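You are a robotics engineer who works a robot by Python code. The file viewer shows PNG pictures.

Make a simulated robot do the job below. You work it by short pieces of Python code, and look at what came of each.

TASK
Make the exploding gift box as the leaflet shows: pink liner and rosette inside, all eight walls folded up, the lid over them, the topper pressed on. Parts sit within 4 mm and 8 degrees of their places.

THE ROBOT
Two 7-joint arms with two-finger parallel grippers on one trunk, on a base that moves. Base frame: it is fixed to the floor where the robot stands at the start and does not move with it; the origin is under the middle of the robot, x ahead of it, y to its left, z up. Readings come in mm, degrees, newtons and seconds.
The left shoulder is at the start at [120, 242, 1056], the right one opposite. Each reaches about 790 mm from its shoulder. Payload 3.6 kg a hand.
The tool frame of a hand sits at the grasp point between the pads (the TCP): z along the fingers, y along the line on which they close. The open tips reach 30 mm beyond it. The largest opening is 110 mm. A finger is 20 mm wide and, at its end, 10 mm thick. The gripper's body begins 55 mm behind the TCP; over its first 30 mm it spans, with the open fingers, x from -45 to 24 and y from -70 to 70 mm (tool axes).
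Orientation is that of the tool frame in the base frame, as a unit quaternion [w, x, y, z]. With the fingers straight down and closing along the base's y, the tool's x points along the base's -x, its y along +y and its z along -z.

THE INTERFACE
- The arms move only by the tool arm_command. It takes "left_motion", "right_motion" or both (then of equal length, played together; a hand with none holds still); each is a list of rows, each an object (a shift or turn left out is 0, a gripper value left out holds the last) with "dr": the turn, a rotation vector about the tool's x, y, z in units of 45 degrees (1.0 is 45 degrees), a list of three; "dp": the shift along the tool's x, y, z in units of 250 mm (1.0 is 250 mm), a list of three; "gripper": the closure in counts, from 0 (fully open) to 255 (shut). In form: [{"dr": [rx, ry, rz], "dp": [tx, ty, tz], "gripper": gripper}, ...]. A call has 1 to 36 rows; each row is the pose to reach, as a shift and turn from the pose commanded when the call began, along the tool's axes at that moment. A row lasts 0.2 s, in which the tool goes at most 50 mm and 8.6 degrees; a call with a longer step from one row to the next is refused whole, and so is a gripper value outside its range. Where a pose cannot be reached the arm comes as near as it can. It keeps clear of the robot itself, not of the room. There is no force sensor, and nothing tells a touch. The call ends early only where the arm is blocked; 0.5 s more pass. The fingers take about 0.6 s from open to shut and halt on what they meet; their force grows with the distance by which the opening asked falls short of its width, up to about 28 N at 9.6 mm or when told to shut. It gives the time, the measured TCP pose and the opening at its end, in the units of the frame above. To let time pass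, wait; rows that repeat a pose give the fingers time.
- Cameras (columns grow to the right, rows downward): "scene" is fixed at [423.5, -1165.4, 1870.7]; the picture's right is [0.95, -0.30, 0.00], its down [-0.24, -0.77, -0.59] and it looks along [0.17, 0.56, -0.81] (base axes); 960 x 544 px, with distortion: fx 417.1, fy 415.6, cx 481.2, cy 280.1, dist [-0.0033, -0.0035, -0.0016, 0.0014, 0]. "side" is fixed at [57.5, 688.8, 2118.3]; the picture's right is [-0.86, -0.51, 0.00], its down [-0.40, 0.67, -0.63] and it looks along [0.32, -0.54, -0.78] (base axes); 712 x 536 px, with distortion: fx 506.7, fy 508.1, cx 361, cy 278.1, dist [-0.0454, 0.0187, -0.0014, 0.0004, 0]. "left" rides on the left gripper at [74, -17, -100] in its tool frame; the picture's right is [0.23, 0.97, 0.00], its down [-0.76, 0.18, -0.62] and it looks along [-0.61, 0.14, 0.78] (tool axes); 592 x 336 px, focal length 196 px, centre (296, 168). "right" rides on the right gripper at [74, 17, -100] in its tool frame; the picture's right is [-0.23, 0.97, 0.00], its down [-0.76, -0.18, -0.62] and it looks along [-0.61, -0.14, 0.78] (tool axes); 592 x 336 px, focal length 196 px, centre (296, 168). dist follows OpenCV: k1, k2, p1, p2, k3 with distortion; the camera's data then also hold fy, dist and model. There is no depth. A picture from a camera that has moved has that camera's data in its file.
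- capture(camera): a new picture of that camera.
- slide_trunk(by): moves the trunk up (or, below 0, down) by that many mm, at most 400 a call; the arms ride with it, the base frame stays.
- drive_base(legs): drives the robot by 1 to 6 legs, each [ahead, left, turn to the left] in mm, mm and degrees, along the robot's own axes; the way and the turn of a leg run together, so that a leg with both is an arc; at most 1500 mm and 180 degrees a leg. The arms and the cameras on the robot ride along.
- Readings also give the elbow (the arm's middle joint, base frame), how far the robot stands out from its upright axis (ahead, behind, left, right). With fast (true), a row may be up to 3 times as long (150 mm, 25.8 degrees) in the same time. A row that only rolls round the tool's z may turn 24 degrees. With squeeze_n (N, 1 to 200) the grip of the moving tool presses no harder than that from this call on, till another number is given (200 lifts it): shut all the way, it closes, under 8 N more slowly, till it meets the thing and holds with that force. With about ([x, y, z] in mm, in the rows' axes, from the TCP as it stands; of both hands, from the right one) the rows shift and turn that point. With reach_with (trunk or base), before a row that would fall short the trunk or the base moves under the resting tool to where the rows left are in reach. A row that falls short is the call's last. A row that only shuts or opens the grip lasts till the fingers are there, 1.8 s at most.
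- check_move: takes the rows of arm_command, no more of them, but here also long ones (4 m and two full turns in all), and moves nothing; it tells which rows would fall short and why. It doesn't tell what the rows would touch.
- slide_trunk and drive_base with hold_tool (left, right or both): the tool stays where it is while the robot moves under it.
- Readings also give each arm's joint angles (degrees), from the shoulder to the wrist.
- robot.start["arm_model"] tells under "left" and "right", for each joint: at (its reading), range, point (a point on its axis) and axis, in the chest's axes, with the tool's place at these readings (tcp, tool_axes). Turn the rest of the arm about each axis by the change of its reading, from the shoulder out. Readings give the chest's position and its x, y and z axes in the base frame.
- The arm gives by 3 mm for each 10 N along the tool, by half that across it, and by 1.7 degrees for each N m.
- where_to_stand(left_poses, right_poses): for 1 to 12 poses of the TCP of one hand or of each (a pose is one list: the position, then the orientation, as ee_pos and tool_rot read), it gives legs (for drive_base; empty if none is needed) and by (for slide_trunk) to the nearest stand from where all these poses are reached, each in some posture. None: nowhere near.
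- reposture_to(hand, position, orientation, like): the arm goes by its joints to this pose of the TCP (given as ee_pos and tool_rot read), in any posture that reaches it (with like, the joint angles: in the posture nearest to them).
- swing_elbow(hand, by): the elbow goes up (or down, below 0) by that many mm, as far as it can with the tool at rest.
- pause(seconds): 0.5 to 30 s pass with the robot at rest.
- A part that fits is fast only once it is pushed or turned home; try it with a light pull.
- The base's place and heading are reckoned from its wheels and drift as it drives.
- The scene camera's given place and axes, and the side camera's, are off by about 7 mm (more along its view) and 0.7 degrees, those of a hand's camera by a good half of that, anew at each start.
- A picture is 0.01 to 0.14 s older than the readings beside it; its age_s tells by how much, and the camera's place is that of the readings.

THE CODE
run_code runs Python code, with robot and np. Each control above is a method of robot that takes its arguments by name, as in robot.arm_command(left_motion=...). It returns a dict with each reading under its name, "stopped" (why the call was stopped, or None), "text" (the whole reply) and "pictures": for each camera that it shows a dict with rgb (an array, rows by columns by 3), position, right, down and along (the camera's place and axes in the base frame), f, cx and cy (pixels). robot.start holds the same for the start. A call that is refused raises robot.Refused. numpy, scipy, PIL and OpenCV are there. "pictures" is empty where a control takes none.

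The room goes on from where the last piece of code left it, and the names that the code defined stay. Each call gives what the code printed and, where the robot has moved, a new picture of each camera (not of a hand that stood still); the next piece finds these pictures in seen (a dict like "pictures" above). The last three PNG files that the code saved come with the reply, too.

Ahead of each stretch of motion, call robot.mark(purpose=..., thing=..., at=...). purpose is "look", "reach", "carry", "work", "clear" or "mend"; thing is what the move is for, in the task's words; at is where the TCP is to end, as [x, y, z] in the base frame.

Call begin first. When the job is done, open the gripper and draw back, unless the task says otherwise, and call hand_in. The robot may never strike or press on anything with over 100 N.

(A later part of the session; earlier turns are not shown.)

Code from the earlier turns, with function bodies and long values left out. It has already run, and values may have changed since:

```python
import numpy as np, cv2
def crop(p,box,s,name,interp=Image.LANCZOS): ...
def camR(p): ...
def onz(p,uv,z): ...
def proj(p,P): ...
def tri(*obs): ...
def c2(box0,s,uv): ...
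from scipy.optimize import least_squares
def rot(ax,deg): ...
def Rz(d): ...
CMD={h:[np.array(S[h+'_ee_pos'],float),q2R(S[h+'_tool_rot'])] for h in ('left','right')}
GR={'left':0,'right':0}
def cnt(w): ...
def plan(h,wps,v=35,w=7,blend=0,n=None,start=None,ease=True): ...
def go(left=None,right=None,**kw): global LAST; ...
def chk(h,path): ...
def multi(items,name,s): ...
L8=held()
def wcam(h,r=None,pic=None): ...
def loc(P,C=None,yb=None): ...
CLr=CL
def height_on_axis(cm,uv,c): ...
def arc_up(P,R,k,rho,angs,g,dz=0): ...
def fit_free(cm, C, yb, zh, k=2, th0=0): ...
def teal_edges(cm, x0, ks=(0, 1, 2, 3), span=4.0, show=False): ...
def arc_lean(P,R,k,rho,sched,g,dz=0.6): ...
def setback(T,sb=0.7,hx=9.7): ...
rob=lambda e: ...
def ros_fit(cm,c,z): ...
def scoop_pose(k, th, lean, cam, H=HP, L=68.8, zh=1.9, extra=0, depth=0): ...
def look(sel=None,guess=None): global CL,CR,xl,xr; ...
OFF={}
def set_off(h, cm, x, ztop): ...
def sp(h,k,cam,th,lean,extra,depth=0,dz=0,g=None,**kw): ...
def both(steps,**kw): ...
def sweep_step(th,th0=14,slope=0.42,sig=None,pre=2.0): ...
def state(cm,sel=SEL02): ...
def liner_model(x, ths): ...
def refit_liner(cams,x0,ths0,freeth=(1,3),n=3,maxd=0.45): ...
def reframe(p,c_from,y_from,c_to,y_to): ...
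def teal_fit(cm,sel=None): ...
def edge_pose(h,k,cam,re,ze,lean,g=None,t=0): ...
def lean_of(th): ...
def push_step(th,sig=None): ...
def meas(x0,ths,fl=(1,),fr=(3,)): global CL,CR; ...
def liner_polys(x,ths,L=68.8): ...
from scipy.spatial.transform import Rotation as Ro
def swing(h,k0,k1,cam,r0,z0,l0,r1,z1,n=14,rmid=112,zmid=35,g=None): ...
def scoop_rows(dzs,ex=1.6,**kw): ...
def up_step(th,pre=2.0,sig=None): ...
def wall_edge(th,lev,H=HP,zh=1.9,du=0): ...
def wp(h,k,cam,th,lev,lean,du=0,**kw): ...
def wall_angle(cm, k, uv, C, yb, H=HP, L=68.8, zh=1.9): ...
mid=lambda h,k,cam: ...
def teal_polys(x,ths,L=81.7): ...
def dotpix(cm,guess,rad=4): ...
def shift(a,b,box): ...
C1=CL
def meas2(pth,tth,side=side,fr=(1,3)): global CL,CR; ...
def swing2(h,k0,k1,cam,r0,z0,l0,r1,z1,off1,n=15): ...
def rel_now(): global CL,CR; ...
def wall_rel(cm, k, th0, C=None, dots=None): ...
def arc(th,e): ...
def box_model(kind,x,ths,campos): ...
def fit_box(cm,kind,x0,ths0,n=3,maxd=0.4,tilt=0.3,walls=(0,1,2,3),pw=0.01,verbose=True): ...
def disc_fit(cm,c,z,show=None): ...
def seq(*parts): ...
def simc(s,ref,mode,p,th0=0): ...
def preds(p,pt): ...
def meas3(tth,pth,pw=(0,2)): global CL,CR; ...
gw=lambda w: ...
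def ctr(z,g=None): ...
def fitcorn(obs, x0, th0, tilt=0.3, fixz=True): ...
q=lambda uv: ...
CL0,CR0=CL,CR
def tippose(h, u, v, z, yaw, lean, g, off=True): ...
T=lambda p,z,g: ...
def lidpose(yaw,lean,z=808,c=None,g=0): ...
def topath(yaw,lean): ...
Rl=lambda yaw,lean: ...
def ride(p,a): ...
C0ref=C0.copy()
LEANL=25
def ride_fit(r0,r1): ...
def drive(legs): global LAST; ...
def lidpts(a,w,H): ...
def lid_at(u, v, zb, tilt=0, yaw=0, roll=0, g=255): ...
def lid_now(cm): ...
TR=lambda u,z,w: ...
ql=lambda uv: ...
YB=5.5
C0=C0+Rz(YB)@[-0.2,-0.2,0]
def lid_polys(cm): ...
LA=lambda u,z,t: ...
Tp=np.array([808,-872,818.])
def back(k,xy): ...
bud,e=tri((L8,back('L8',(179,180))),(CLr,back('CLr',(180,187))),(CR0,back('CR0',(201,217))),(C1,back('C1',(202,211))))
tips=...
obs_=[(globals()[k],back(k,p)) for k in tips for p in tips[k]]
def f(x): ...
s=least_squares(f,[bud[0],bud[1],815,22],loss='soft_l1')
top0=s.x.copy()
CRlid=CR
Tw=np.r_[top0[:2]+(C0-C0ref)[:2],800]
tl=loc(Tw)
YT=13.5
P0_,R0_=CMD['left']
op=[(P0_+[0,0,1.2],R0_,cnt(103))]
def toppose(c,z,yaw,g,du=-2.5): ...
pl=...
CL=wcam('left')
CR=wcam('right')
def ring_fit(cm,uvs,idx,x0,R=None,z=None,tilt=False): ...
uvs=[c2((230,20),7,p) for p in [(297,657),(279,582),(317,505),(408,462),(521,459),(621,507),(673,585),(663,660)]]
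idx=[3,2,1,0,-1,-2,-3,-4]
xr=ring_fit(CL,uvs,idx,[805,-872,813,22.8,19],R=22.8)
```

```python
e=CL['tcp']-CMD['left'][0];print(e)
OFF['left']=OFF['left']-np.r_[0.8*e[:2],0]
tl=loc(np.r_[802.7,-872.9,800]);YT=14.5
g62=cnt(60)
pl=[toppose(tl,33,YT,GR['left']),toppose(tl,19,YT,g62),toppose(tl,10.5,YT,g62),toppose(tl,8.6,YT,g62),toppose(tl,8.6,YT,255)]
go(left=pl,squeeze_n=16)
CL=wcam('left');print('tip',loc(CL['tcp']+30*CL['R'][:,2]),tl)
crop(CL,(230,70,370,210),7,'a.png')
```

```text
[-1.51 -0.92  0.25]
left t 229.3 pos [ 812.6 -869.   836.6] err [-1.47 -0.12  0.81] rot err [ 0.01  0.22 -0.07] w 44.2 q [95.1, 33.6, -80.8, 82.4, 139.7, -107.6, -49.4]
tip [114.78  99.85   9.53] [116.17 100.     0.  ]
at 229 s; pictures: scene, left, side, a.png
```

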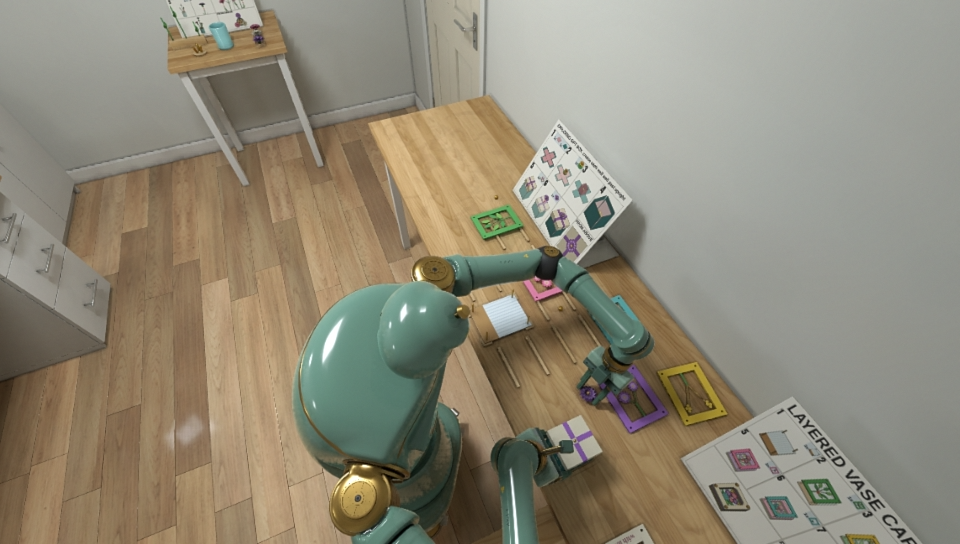

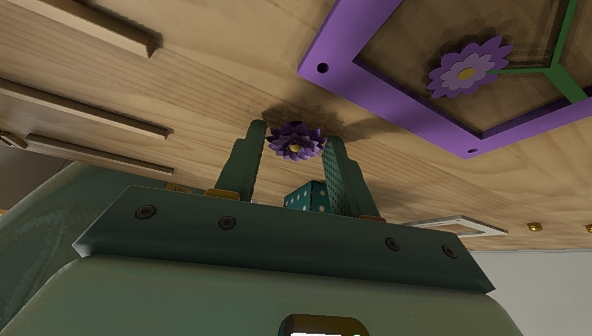

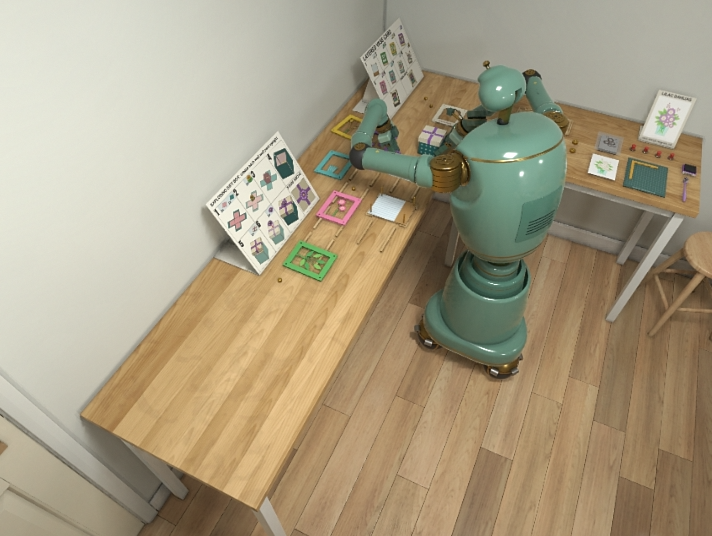

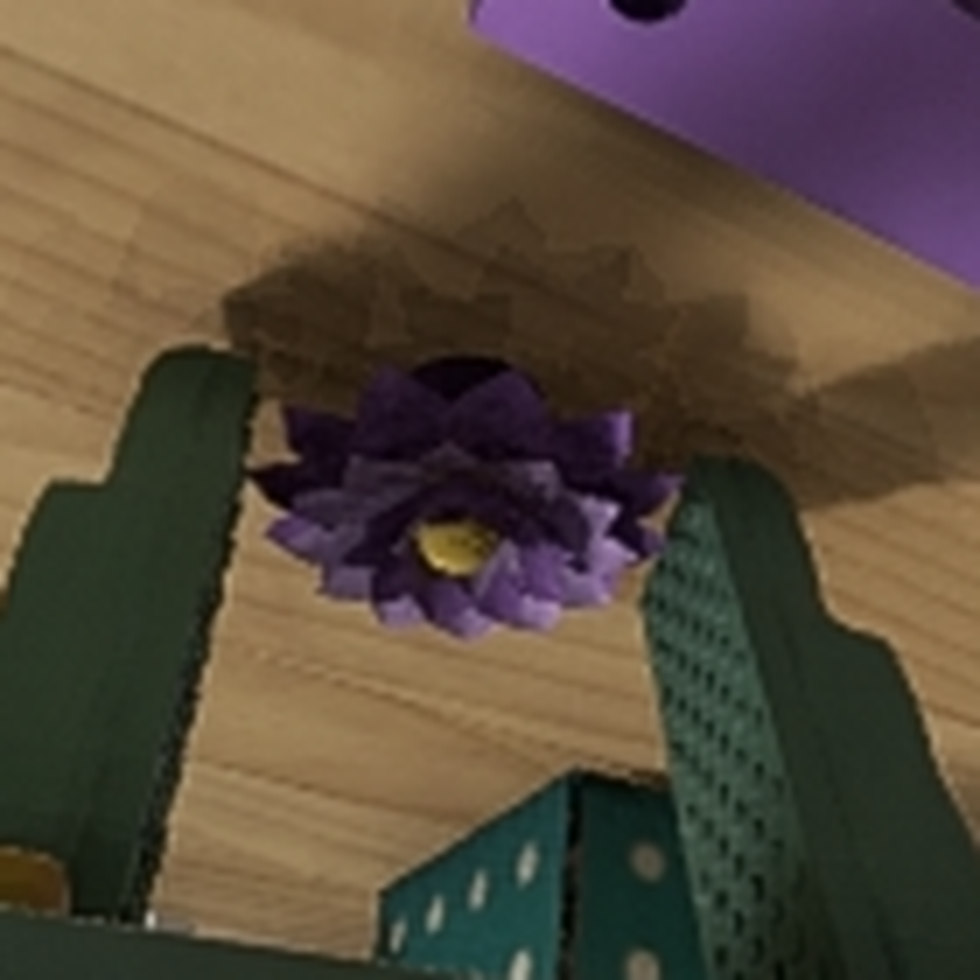

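```python
uvs=[c2((230,70),7,p) for p in [(268,533),(247,474),(285,406),(384,365),(515,368),(630,410),(686,478),(664,555)]]
xr1=ring_fit(CL,uvs,idx,[803,-873,813,22.8,50],z=813)
xr2=ring_fit(CL,uvs,idx,[803,-873,813,22.8,50],R=22.76)
xr3=ring_fit(CL,uvs,idx,[803,-873,813,22.8,50],R=22.76,tilt=True)
print(height_on_axis(CL,c2((230,70),7,(455,548)),xr1[:2]))
print('hub edge',np.linalg.norm(onz(CL,c2((230,70),7,(468,354)),800)[:2]-xr1[:2]))
TT=CL['R'].T@(np.r_[(xr1[:2]+xr2[:2])/2,800+((xr1[2]+xr2[2])/2-813)]-CL['tcp']);TRm=CL['R'].T@Rz(xr1[4]-30);print(TT);CLh=CL
# pin and lid from the right camera
ob3={'c--':(873,417),'c-+':(157,568),'x-+':(442,512),'x--':(534,490),'y++':(71,176),'y+-':(90,266),'y--':(812,63),'s-+':(375,186),'s--':(471,159),'s+-':(453,57),'s++':(356,88)}
U3=np.array([c2((130,0),3.5,v) for v in ob3.values()])
def f(x):
    L=lidpts(45.7,x[6],22);Rm=Ro.from_rotvec(np.radians([x[3],x[4],0])).as_matrix()@Rz(x[5]);P=np.array([L[k] for k in ob3])@Rm.T+x[:3]
    return (proj(CR,P)-U3).ravel()
s=least_squares(f,[*C0[:2],884,0,0,YB,6]);print(s.x.round(2),loc(s.x[:3]),np.abs(s.fun).max().round(2));lidR=s.x
for uv in [(394,82),(413,124)]: print(height_on_axis(CR,c2((130,0),3.5,uv),lidR[:2]))
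```

```text
ring [ 802.59 -873.25  813.     22.89   50.69    0.01    0.03] res 1.44
ring [ 803.17 -872.93  813.45   22.76   50.69    0.01    0.03] res 1.44
ring [ 802.5  -873.21  813.24   22.76   50.12   -0.14    2.1 ] res 1.05
[ 802.34 -872.78  817.93]
hub edge 8.975008504987459
[ 5.33  0.45 37.78]
[ 696.09 -983.21  884.35   -0.2    -0.38    5.7     5.98] [-0.52  0.41 84.35] 0.79
[ 696.31 -983.67  891.16]
[ 696.05 -983.14  884.22]
at 229 s; pictures: none, as the robot has not moved
```

```python
def top_at(u,v,zb,yaw=0,tilt=0,roll=0,g=255):
    Rt=Rz(YB+yaw)@rot([0,1,0],-tilt)@rot([1,0,0],roll);R=Rt@TRm.T
    return (C0+Rz(YB)@[u,v,zb]-R@TT+OFF['left'],R,g)
def top_now(cm): return loc(cm['tcp']+cm['R']@TT).round(2),np.degrees(Ro.from_matrix(Rz(-YB)@cm['R']@TRm).as_rotvec()).round(2)
print(top_now(CL),OFF['left'],CL['tcp']-CMD['left'][0])
OFF['left']=np.array([0.8,-0.2,0.3])
pl=plan('left',[top_at(113,97,35,13),top_at(90,76,98,9),top_at(12,10,108,1),top_at(-0.5,0.3,102,0)],v=36,w=6,blend=18)
for p in pl: print(loc(p[0]+p[1]@TT).round(1))
print(chk('left',pl+[top_at(-0.5,0.3,80)]))
robot.mark(purpose="carry",thing="topper",at=[float(x) for x in top_at(-0.5,0.3,84.3)[0]])
go(left=pl)
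CL=wcam('left');CR=wcam('right');print(top_now(CL))
print('in hand',shift(CLh,CL,(272,132,322,158)))
crop(CL,(210,50,400,200),5.5,'a.png');crop(CR,(130,0,430,190),3.5,'b.png')
```

```text
(array([116.33,  99.79,   0.22]), array([ 0.  ,  0.  , 15.19])) [1.81 0.53 0.  ] [-0.69  0.08  0.87]
[115.7  98.4  15.1]
[109.7  93.   45.9]
[99.4 83.6 74.5]
[84.2 70.2 97.8]
[ 60.4  50.  102.2]
[ 36.4  29.7 105.3]
[ 12.2   9.5 106.3]
[  0.3   0.  102.3]
every row is in reach
left t 231.4 pos [ 706.2 -981.5  939.5] err [-1.97  0.64  0.77] rot err [ 0.09  0.02 -0.11] w 44.2 q [108.0, 11.2, -81.8, 75.8, 153.5, -116.3, -40.4]
(array([ -2.15,   0.78, 102.96]), array([ 0.09,  0.09, -0.1 ]))
in hand (array([-0.36,  0.02], dtype=float32), 0.894)
at 231 s; pictures: scene, left, side, a.png, b.png
```

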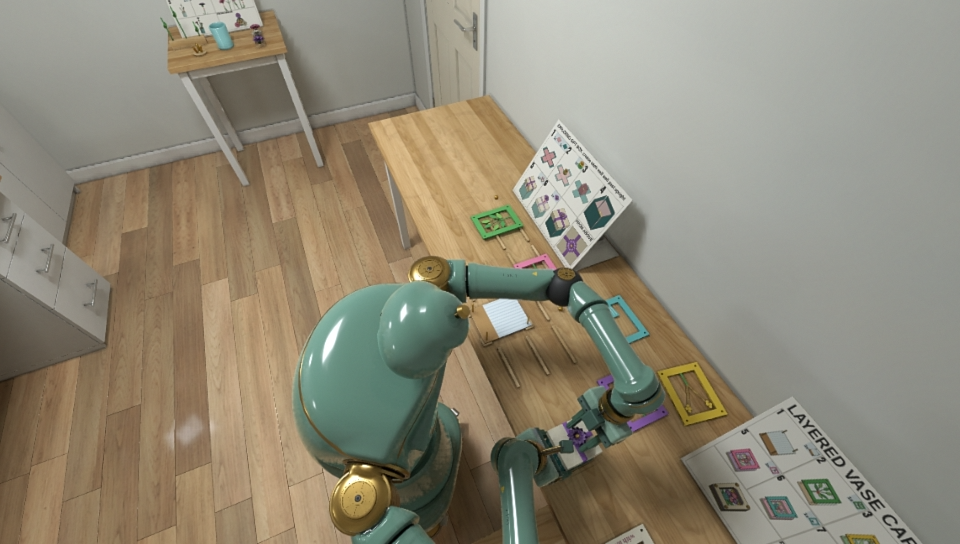

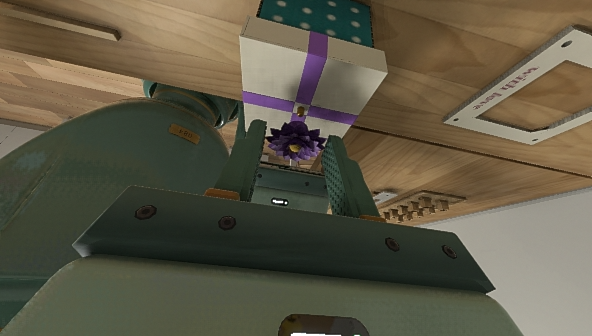

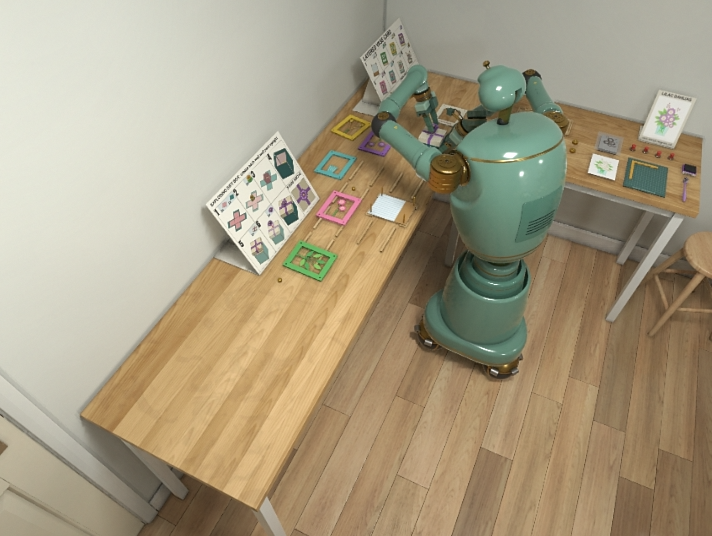

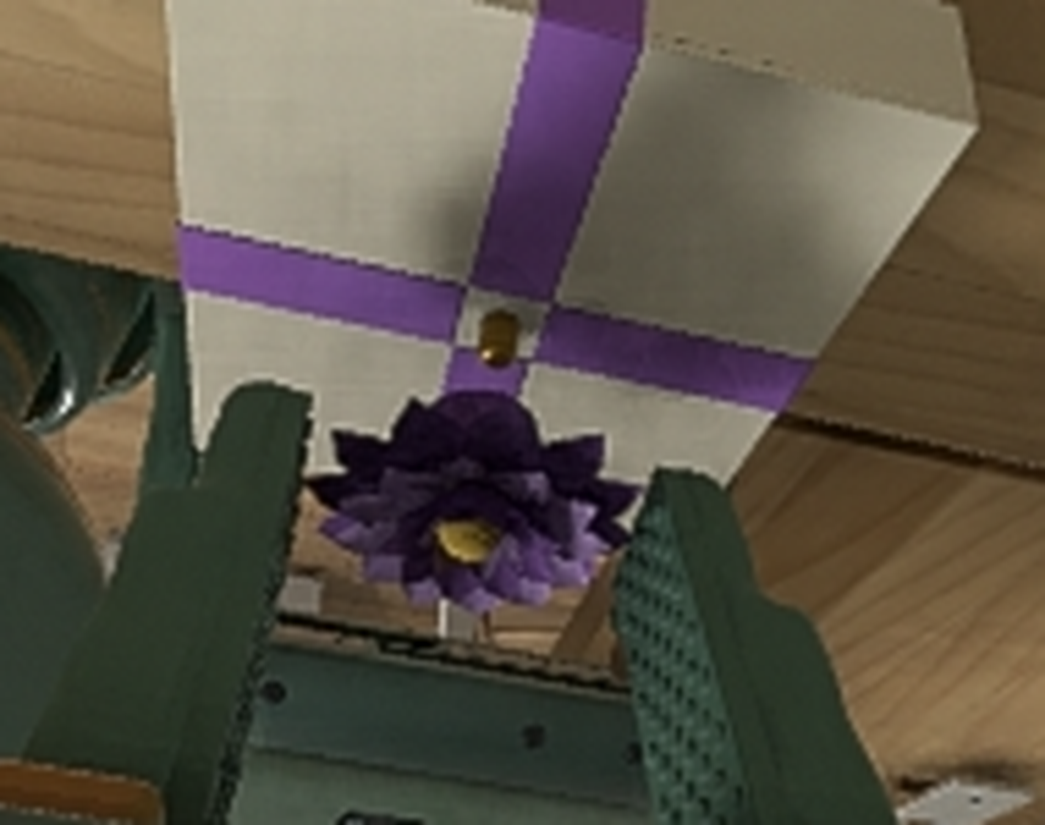

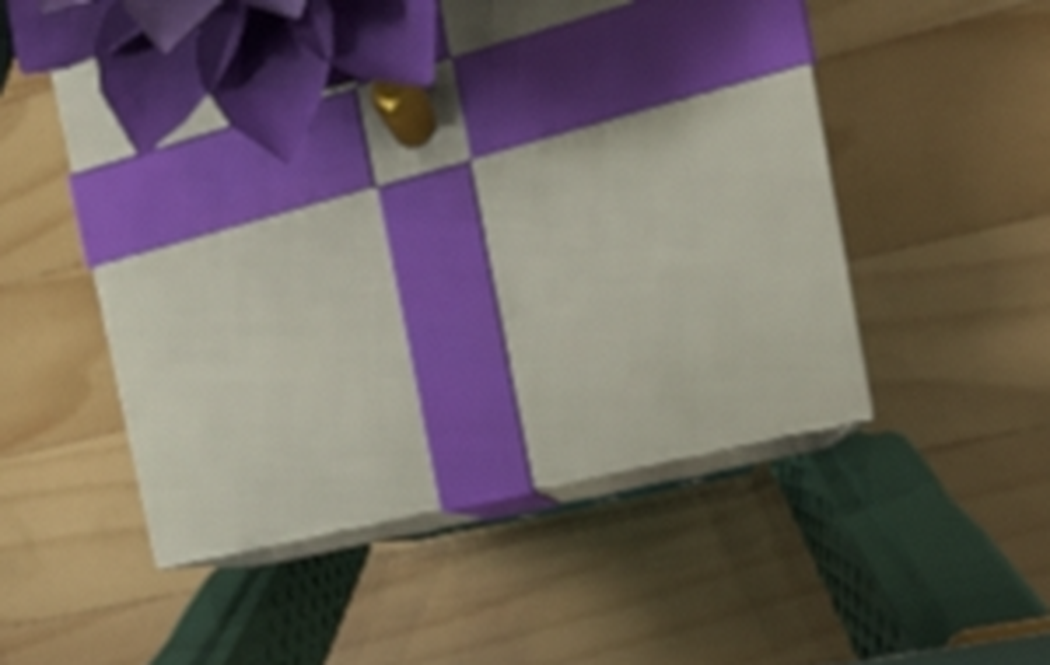

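```python
def lid_fit(cm,names,U,x0=None,tw=0.0):
    def f(x):
        L=lidpts(45.7,6.0,22);Rm=Ro.from_rotvec(np.radians([x[3],x[4],0])).as_matrix()@Rz(x[5]);P=np.array([L[k] for k in names])@Rm.T+x[:3]
        return np.r_[(proj(cm,P)-U).ravel(),tw*x[3:5]]
    s=least_squares(f,[*C0[:2],884,0,0,YB]);print('lid',loc(s.x[:3]).round(2),s.x[3:].round(2),'res',np.abs(s.fun).max().round(2));return s.x
crop(CL,(225,5,400,135),6,'a.png')
ob4={'c+-':(977,128),'b+-':(958,5),'x++':(534,14),'x+-':(643,43),'y++':(177,222),'y+-':(183,288),'y-+':(820,359),'y--':(778,411),'s++':(466,286),'s+-':(556,304),'s--':(536,359),'s-+':(452,343)}
xl=lid_fit(CL,list(ob4),np.array([c2((210,50),5.5,v) for v in ob4.values()]),tw=1)
xr_=lid_fit(CR,list(ob3),U3,tw=1)
def in_lid(cm,x):
    Rm=Ro.from_rotvec(np.radians([x[3],x[4],0])).as_matrix()@Rz(x[5]);c=dict(cm);c['position']=Rm.T@(cm['position']-x[:3])
    for k in ('right','down','along'): c[k]=Rm.T@cm[k]
    return c
cl,cr=in_lid(CL,xl),in_lid(CR,xr_)
oL=[((320,531),120),((304,480),90),((332,428),60),((412,397),30),((605,435),-30),((644,487),-60),((627,545),-90)]
oR=[((22,72),120),((143,155),150),((288,163),180),((433,86),210)]
for p,a in oL: P=onz(cl,c2((210,50),5.5,p),31.5);print('L',P.round(1),np.degrees(np.arctan2(P[1],P[0]+1.5)).round())
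for p,a in oR: P=onz(cr,c2((130,0),3.5,p),31.5);print('R',P.round(1),np.degrees(np.arctan2(P[1],P[0]+1.5)).round())
```

```text
lid [-1.09  0.12 84.03] [-0.14 -0.15  5.87] res 0.91
lid [-0.45  0.6  84.32] [-0.13 -0.25  5.74] res 0.81
L [-13.9  20.4  31.5] 121.0
L [-2.2 23.3 31.5] 92.0
L [ 9.9 20.4 31.5] 61.0
L [18.6 11.8 31.5] 30.0
L [ 18.7 -11.3  31.5] -29.0
L [ 10.3 -19.   31.5] -58.0
L [ -3.2 -21.2  31.5] -95.0
R [-8.9 22.4 31.5] 108.0
R [-17.7  13.7  31.5] 140.0
R [-21.5   2.1  31.5] 174.0
R [-19.1 -10.   31.5] -150.0
at 231 s; pictures: a.png
```

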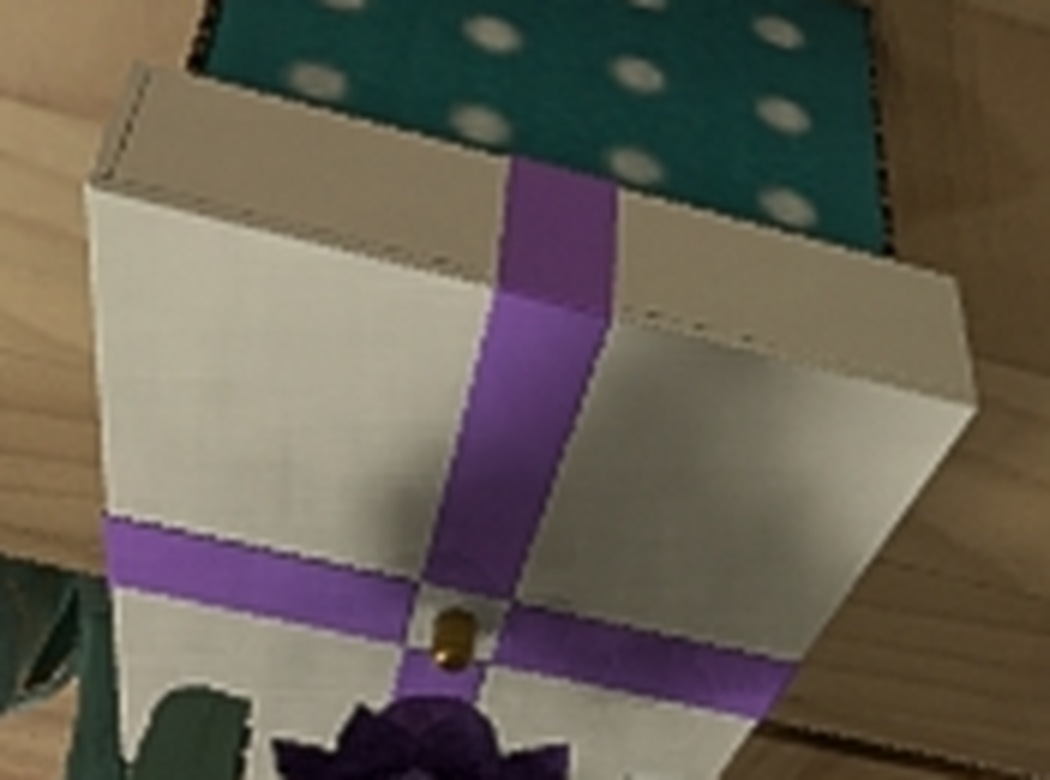

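```python
def joint(tilt):
    def f(x):
        Rm=Ro.from_rotvec(np.radians([x[5],x[6],0])).as_matrix()
        pt=lambda a:(Rm@[x[3]*np.cos(np.radians(a+x[4])),x[3]*np.sin(np.radians(a+x[4])),0]+x[:3])[None]
        return np.r_[np.concatenate([proj(cl,pt(a))[0]-c2((210,50),5.5,p) for p,a in oL]),0.5*np.concatenate([proj(cr,pt(a))[0]-c2((130,0),3.5,p) for p,a in oR]),tilt*x[5:7]]
    s=least_squares(f,[0,0,31.5,22.8,0,0,0],loss='soft_l1',f_scale=0.5);Rm=Ro.from_rotvec(np.radians([s.x[5],s.x[6],0])).as_matrix()
    print(s.x.round(2),'base',(s.x[:3]-13*Rm[:,2]).round(2),np.round(s.fun[:-2],1));return s.x
j0=joint(5);j1=joint(0.01)
# hub rim seen by the left camera
for p in [(440,398),(478,388),(515,400),(535,428)]:
    for z in (18.5,19.5): print(p,z,onz(cl,c2((210,50),5.5,p),z).round(1),end=' ')
    print()
```

```text
[ 0.27  0.88 33.02 22.67 -1.38  0.05  0.02] base [ 0.26  0.89 20.02] [-0.5 -0.7 -0.6 -0.7  0.2 -0.1  0.1  0.3 -0.3  0.9  0.4  1.1  2.  -0.2  0.6  0.4  0.   0.4  0.  -0.2 -0.9 -1. ]
[-0.07  0.77 32.68 22.55 -1.48  1.64  1.3 ] base [-0.36  1.15 19.69] [-0.3  0.  -0.3 -0.1  0.5  0.3  0.4  0.2 -0.3 -0.1  0.2  0.1  1.8 -1.   0.2  0.2 -0.3  0.3  0.  -0.  -0.6 -0.2]
(440, 398) 18.5 [ 3.6  7.5 18.5] (440, 398) 19.5 [ 4.8  7.6 19.5] 
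(478, 388) 18.5 [ 7.1  3.  18.5] (478, 388) 19.5 [ 8.3  3.1 19.5] 
(515, 400) 18.5 [ 6.2 -2.2 18.5] (515, 400) 19.5 [ 7.4 -2.  19.5] 
(535, 428) 18.5 [ 1.4 -6.1 18.5] (535, 428) 19.5 [ 2.6 -5.9 19.5]
at 231 s; pictures: none, as the robot has not moved
```

```python
Pc,Rc_=CMD['left'][0].copy(),CMD['left'][1].copy()
TD=lambda du,dv,dz,g=255:(Pc+Rz(YB)@[du,dv,dz],Rc_,g)
pl=[TD(0,-0.6,-3),TD(0,-0.9,-8),TD(0,-0.9,-10.3)]
go(left=pl)
CL=wcam('left');CR=wcam('right');print(top_now(CL))
crop(CL,(215,25,405,180),5.5,'a.png');crop(CR,(130,0,330,110),5.5,'b.png')
```

```text
left t 232.2 pos [ 708.8 -982.1  929.8] err [0.54 0.93 1.37] rot err [ 0.17  0.14 -0.25] w 44.2 q [107.6, 11.2, -83.1, 75.5, 152.5, -114.5, -42.3]
(array([-0.11, -0.62, 92.77]), array([ 0.18,  0.19, -0.16]))
at 232 s; pictures: scene, left, side, a.png, b.png
```

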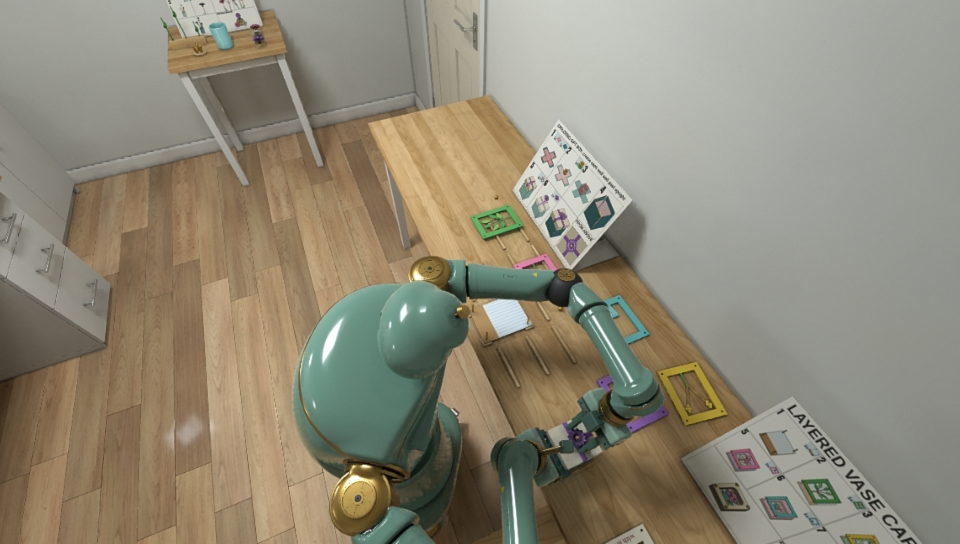

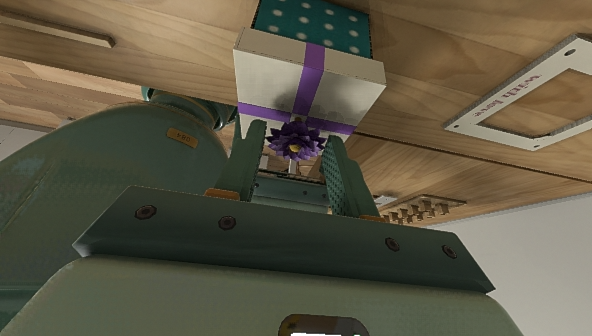

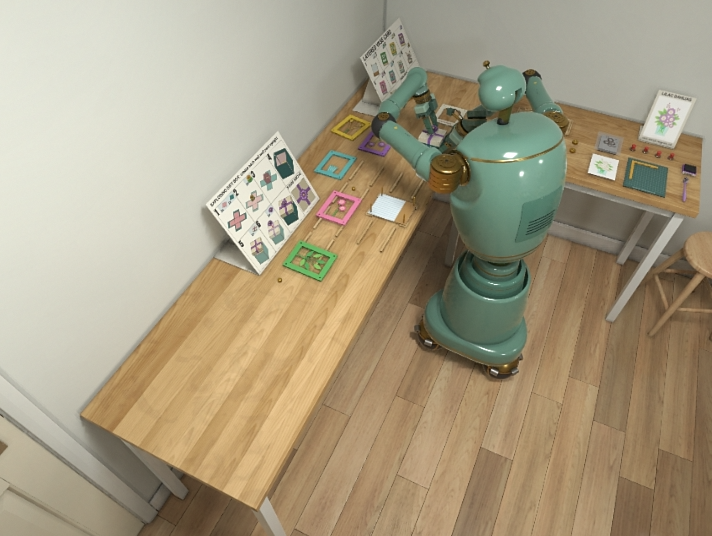

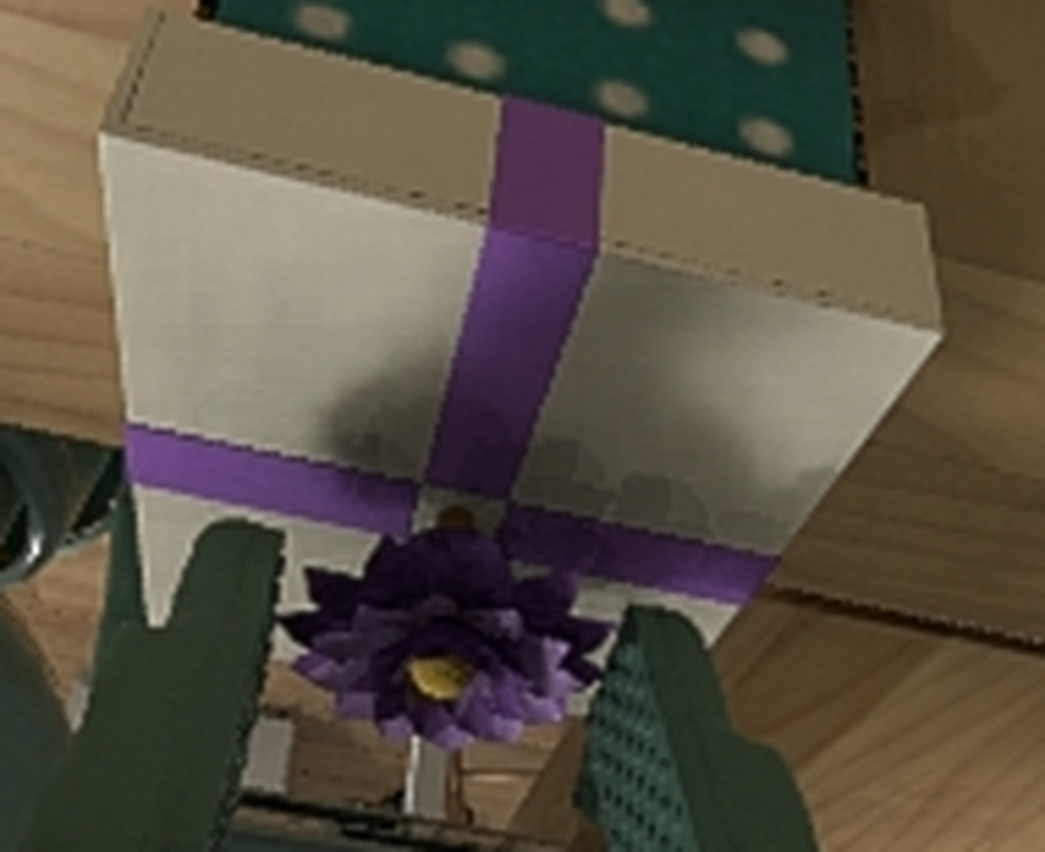

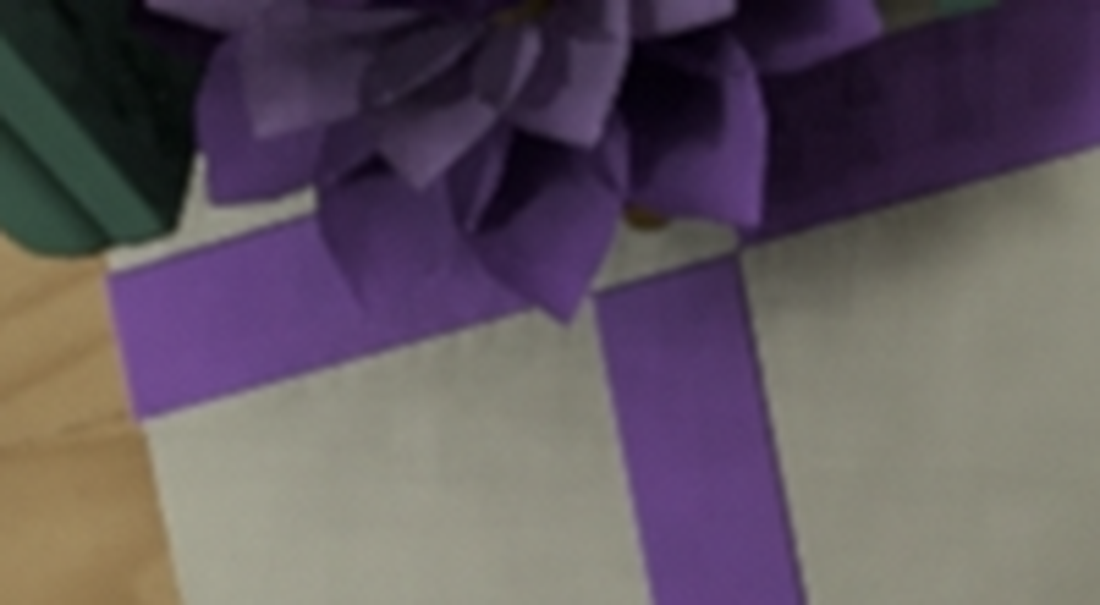

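```python
ob5={'c+-':(944,335),'b+-':(925,204),'c++':(97,131),'b++':(148,9),'x++':(486,226),'x+-':(597,255),'y++':(124,423),'y+-':(130,484),'y-+':(781,557),'y--':(740,606),'s++':(420,483),'s+-':(509,502)}
xl=lid_fit(CL,list(ob5),np.array([c2((215,25),5.5,v) for v in ob5.values()]),tw=1)
cl=in_lid(CL,xl)
oR2=[((213,207),120),((365,314),150),((569,328),180),((760,229),210),((885,30),240)]
def joint2(tilt,oR2,sR=5.5,bR=(130,0),dL=(0,0)):
    def f(x):
        Rm=Ro.from_rotvec(np.radians([x[5],x[6],0])).as_matrix()
        pt=lambda a:(Rm@[x[3]*np.cos(np.radians(a+x[4])),x[3]*np.sin(np.radians(a+x[4])),0]+x[:3])[None]
        return np.r_[np.concatenate([proj(cl,pt(a))[0]-c2((210,50),5.5,p)-np.array(dL) for p,a in oL]),0.5*np.concatenate([proj(cr,pt(a))[0]-c2(bR,sR,p) for p,a in oR2]),tilt*x[5:7]]
    s=least_squares(f,[0,0,22,22.8,0,0,0],loss='soft_l1',f_scale=0.5);Rm=Ro.from_rotvec(np.radians([s.x[5],s.x[6],0])).as_matrix()
    print(s.x.round(2),'base',(s.x[:3]-13*Rm[:,2]).round(2),np.round(s.fun[:-2],1));return s.x
joint2(5,oR2);joint2(0.01,oR2)
```

```text
lid [-0.65 -0.   84.01] [ 0.   -0.04  5.71] res 0.57
[ 1.57 -0.32 22.71 22.75 -1.57  0.05  0.02] base [ 1.57 -0.31  9.71] [-0.7 -0.7 -0.7 -0.7  0.1 -0.1  0.2  0.3 -0.2  0.9  0.4  1.2  1.9 -0.1  0.4  0.3  0.8  0.6 -0.   0.1 -0.6 -0.5 -0.7 -0.3]
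[ 1.23 -0.45 22.56 22.69 -1.42  1.24  2.07] base [ 0.76 -0.17  9.57] [-0.5  0.3 -0.5 -0.   0.4  0.1  0.3 -0.  -0.2 -0.   0.3  0.3  1.9 -0.5  0.1  0.1  0.5  0.4 -0.1 -0.1 -0.4 -0.5 -0.4  0.2]
at 232 s; pictures: none, as the robot has not moved
```

```python
pl=[TD(-1.0,-0.7,-10.8),TD(-1.1,-0.7,-13.5),TD(-1.1,-0.7,-17),TD(-1.2,-0.7,-20.5)]
robot.mark(purpose="work",thing="topper (press onto the lid's pin)",at=[float(x) for x in TD(-1.2,-0.7,-20.5)[0]])
go(left=pl)
CL=wcam('left');CR=wcam('right');print(top_now(CL))
print('in hand',shift(CLh,CL,(272,132,322,158)),'lid',shift(CRlid,CR,(240,90,390,170)))
crop(CL,(215,25,405,180),5.5,'a.png');crop(CR,(130,0,330,110),5.5,'b.png')
```

```text
left t 233.1 pos [ 706.4 -982.7  920.6] err [-0.65  0.25  2.37] rot err [-0.02  0.02 -0.08] w 44.2 q [106.4, 11.2, -83.0, 76.0, 151.0, -113.7, -42.7]
(array([-1.63, -1.01, 83.76]), array([-0.01,  0.12, -0.09]))
in hand (array([ 0.02, -0.04], dtype=float32), 0.962) lid (array([ 0.45, -0.01], dtype=float32), 0.995)
at 233 s; pictures: scene, left, side, a.png, b.png
```

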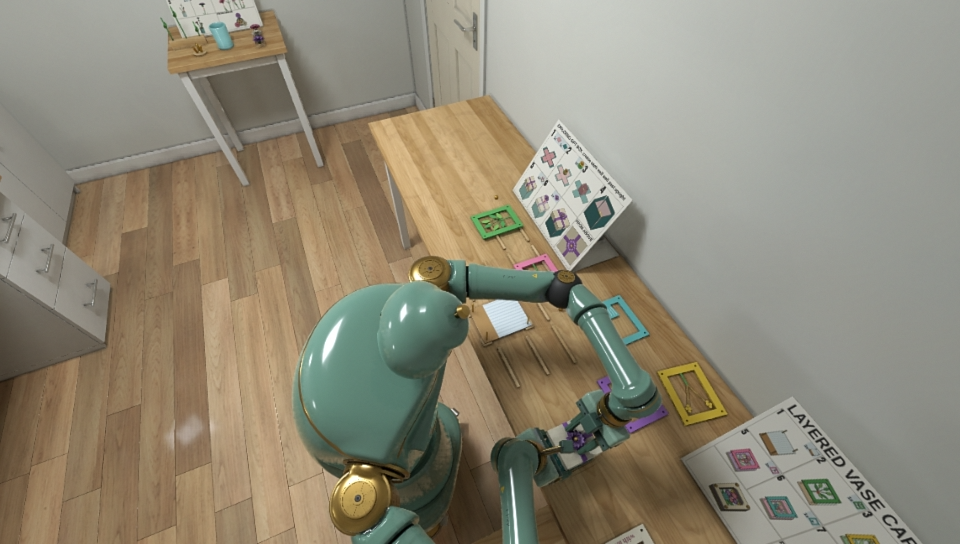

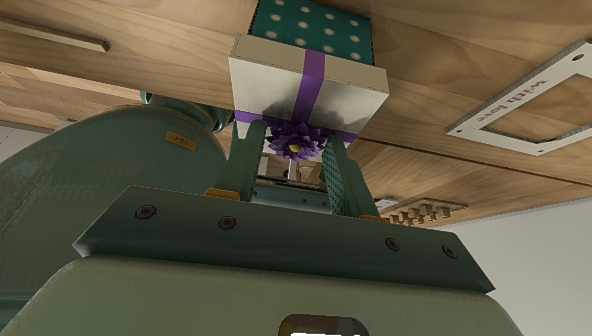

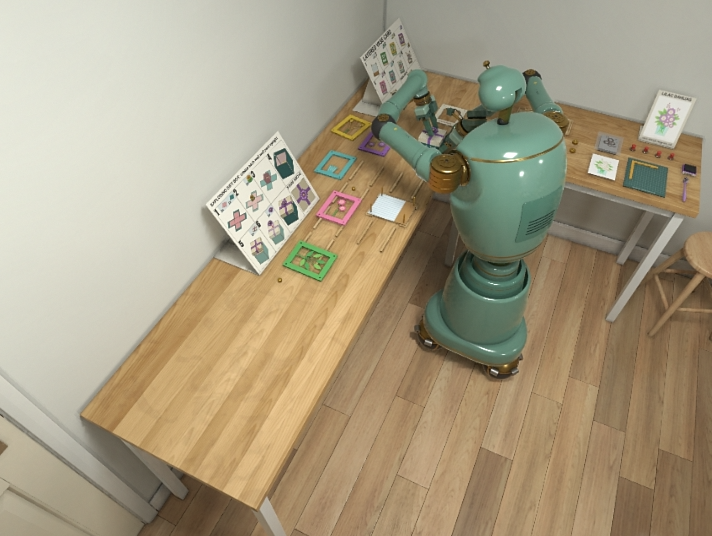

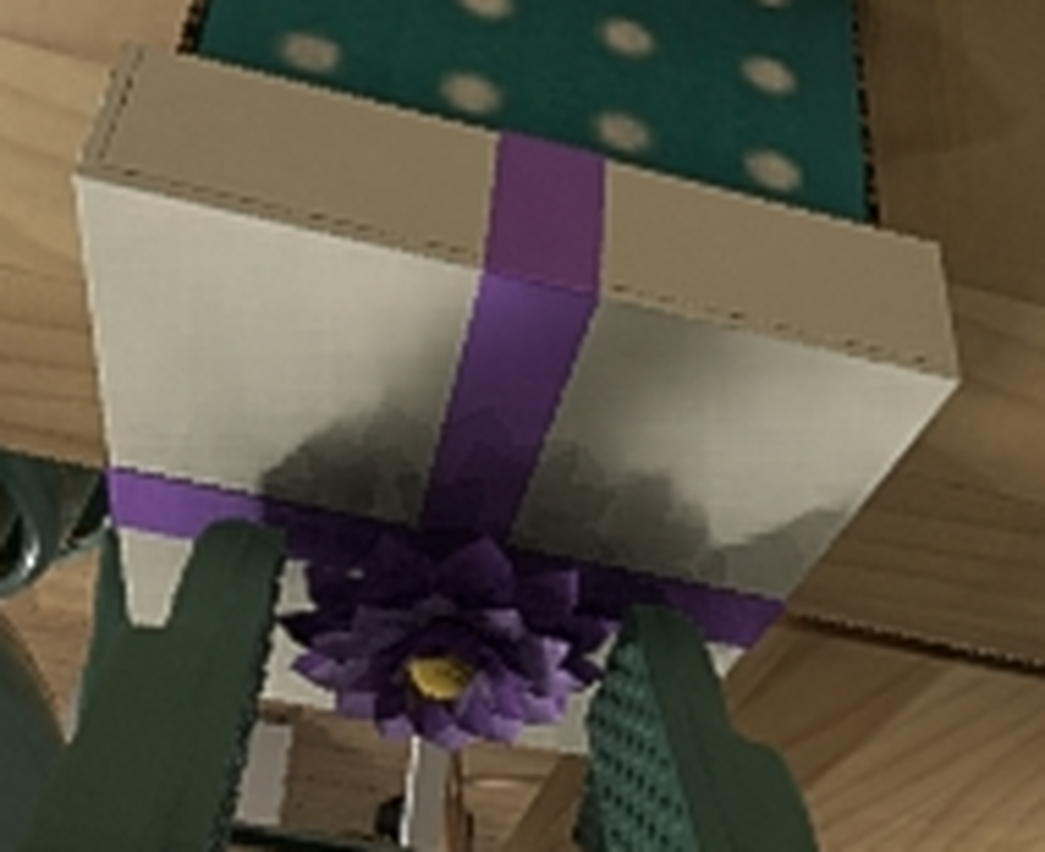

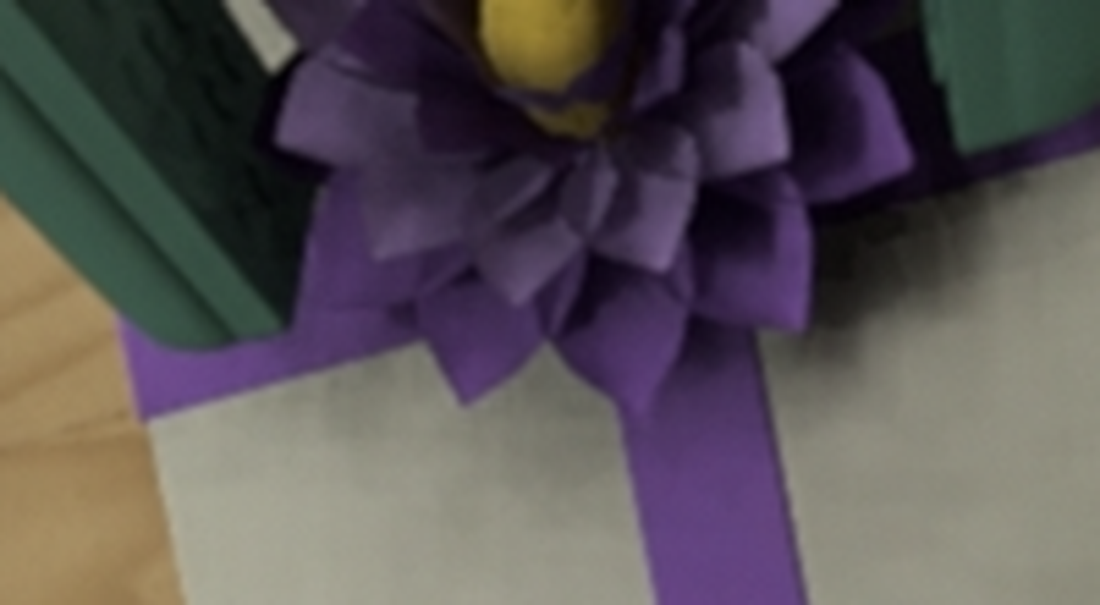

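```python
CLa,CRa=CL,CR
pl=[TD(-1.3,-0.6,-22),TD(-1.6,-0.6,-23.8),TD(-1.6,-0.6,-23.8)]
go(left=pl)
CL=wcam('left');CR=wcam('right');print(top_now(CL))
print('in hand',shift(CLh,CL,(272,132,322,158)),'lid',shift(CRa,CR,(240,90,390,170)),'topper in right cam',shift(CRa,CR,(195,5,285,55)),'lid in left cam',shift(CLa,CL,(295,45,392,100)))
crop(CL,(215,25,405,180),5.5,'a.png');crop(CR,(130,0,330,110),5.5,'b.png')
```

```text
left t 233.8 pos [ 706.3 -981.5  920.3] err [-0.34  1.39  5.37] rot err [-0.14  0.26 -0.06] w 44.3 q [106.2, 11.4, -82.9, 76.1, 150.9, -113.6, -42.9]
(array([-2.12, -0.28, 83.3 ]), array([-0.13,  0.31, -0.08]))
in hand (array([-0.05,  0.4 ], dtype=float32), 0.911) lid (array([-0.09, -0.16], dtype=float32), 0.997) topper in right cam (array([-0.87, -0.1 ], dtype=float32), 0.991) lid in left cam (array([0.17, 0.11], dtype=float32), 0.996)
at 234 s; pictures: scene, side, a.png, b.png
```

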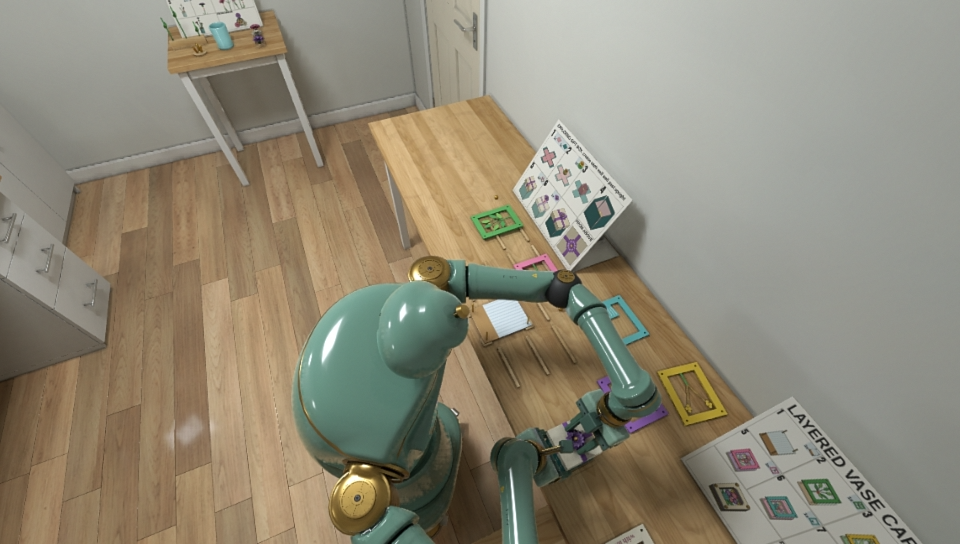

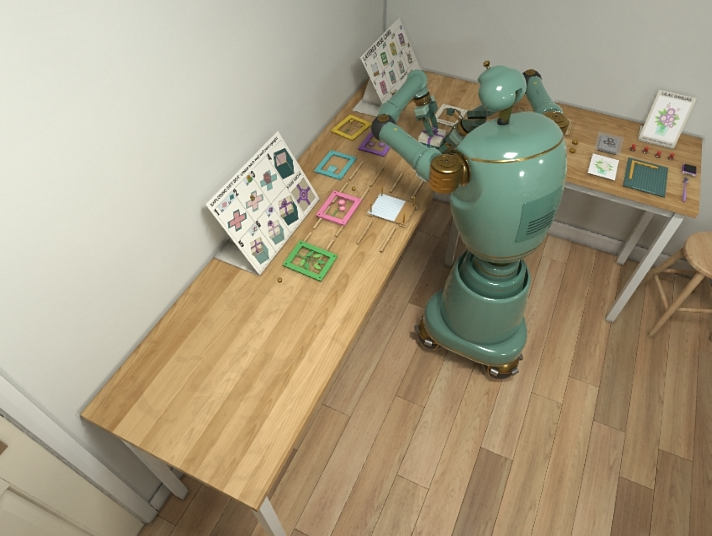

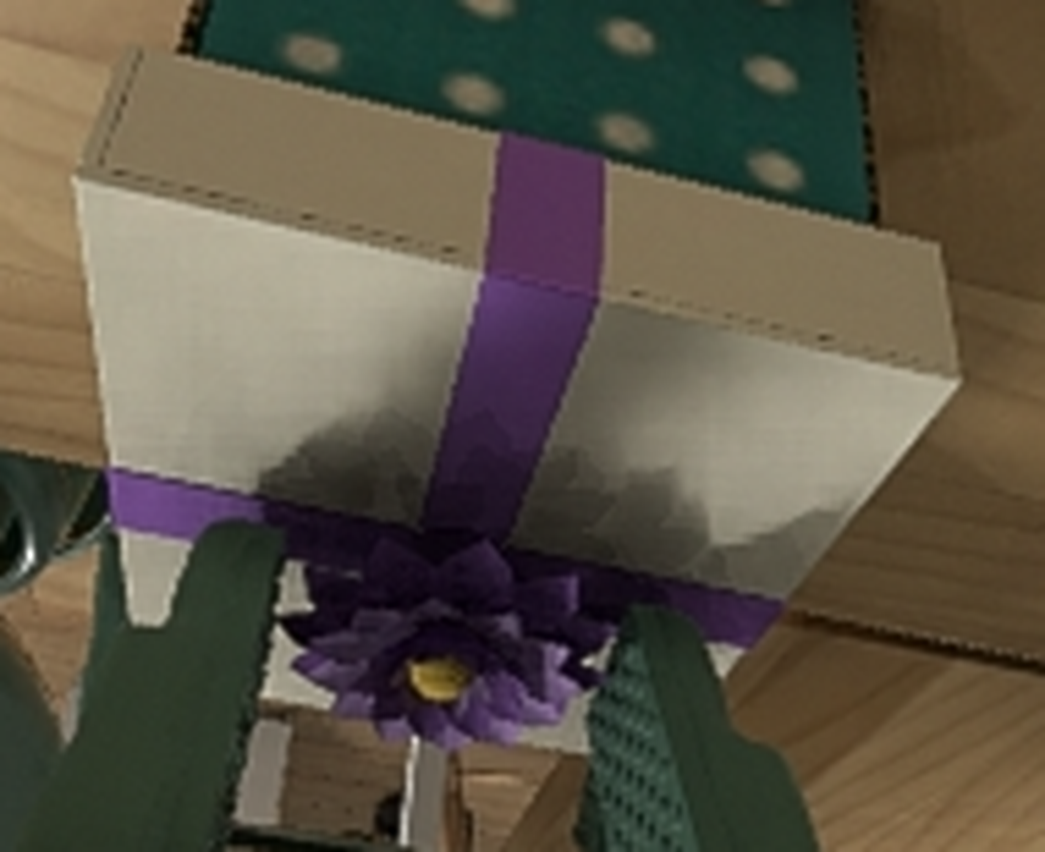

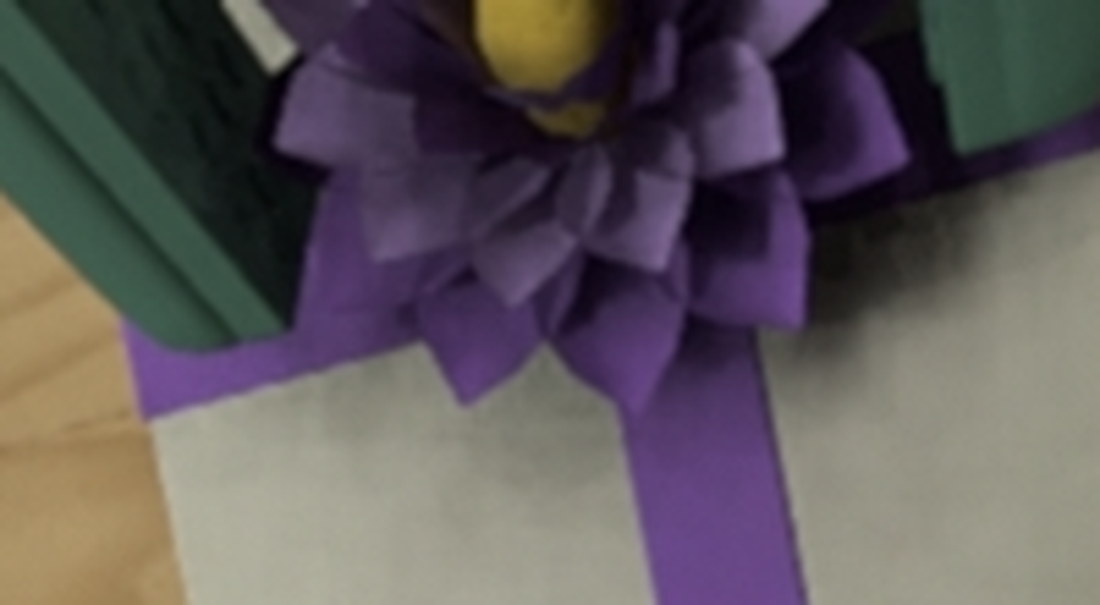

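```python
ob6={'c+-':(963,380),'b+-':(939,244),'c++':(73,176),'b++':(128,46),'x++':(481,272),'x+-':(599,301),'y++':(107,466),'y+-':(114,528),'y-+':(787,602),'y--':(749,649)}
xl=lid_fit(CL,list(ob6),np.array([c2((215,25),5.5,v) for v in ob6.values()]),tw=1)
cl=in_lid(CL,xl);xr2_=xr_.copy();xr2_[:2]+=(Rz(YB)@[0,-0.2,0])[:2];cr=in_lid(CR,xr2_)
joint2(0.01,[((467,407),150),((636,416),180),((801,328),210),((909,160),240)],dL=(-0.05,0.4))
CLb,CRb=CL,CR
robot.mark(purpose="work",thing="topper (light pull to test it)",at=[float(x) for x in TD(-1.1,-0.6,-16.2)[0]])
go(left=[TD(-1.2,-0.6,-20.5),TD(-1.1,-0.6,-17.5),TD(-1.1,-0.6,-16.2)])
CL=wcam('left');CR=wcam('right');print(top_now(CL))
print('in hand',shift(CLb,CL,(272,132,322,158)),'lid in right cam',shift(CRb,CR,(240,90,390,170)),'topper in right cam',shift(CRb,CR,(195,5,285,55)),'lid in left cam',shift(CLb,CL,(295,55,392,100)))
multi([(CLb,(215,0,405,180)),(CL,(215,0,405,180))],'a.png',3.6);multi([(CRb,(130,0,410,180)),(CR,(130,0,410,180))],'b.png',2.6)
```

```text
lid [-1.29  0.28 83.47] [-0.2   0.23  5.89] res 0.68
[-0.68 -0.29 13.67 22.54 -1.31  0.46  2.38] base [-1.22 -0.19  0.68] [-0.4  0.2 -0.3 -0.2  0.4  0.   0.2 -0.1 -0.8  0.1 -0.2  0.5  1.5 -0.4 -0.   0.   0.2 -0.1  0.  -0.2  0.   0.2]
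left t 234.7 pos [ 706.1 -983.1  922.6] err [-1.04 -0.26  0.07] rot err [ 0.18  0.02 -0.24] w 44.2 q [106.8, 11.3, -83.0, 76.1, 151.4, -114.0, -42.4]
(array([-2.45, -0.34, 86.73]), array([ 0.16,  0.07, -0.17]))
in hand (array([-0.02,  0.11], dtype=float32), 0.991) lid in right cam (array([-1.9 , -0.76], dtype=float32), 0.989) topper in right cam (array([-3.79, -6.08], dtype=float32), 0.958) lid in left cam (array([ 0.13, -0.29], dtype=float32), 0.985)
at 235 s; pictures: scene, side, a.png, b.png
```

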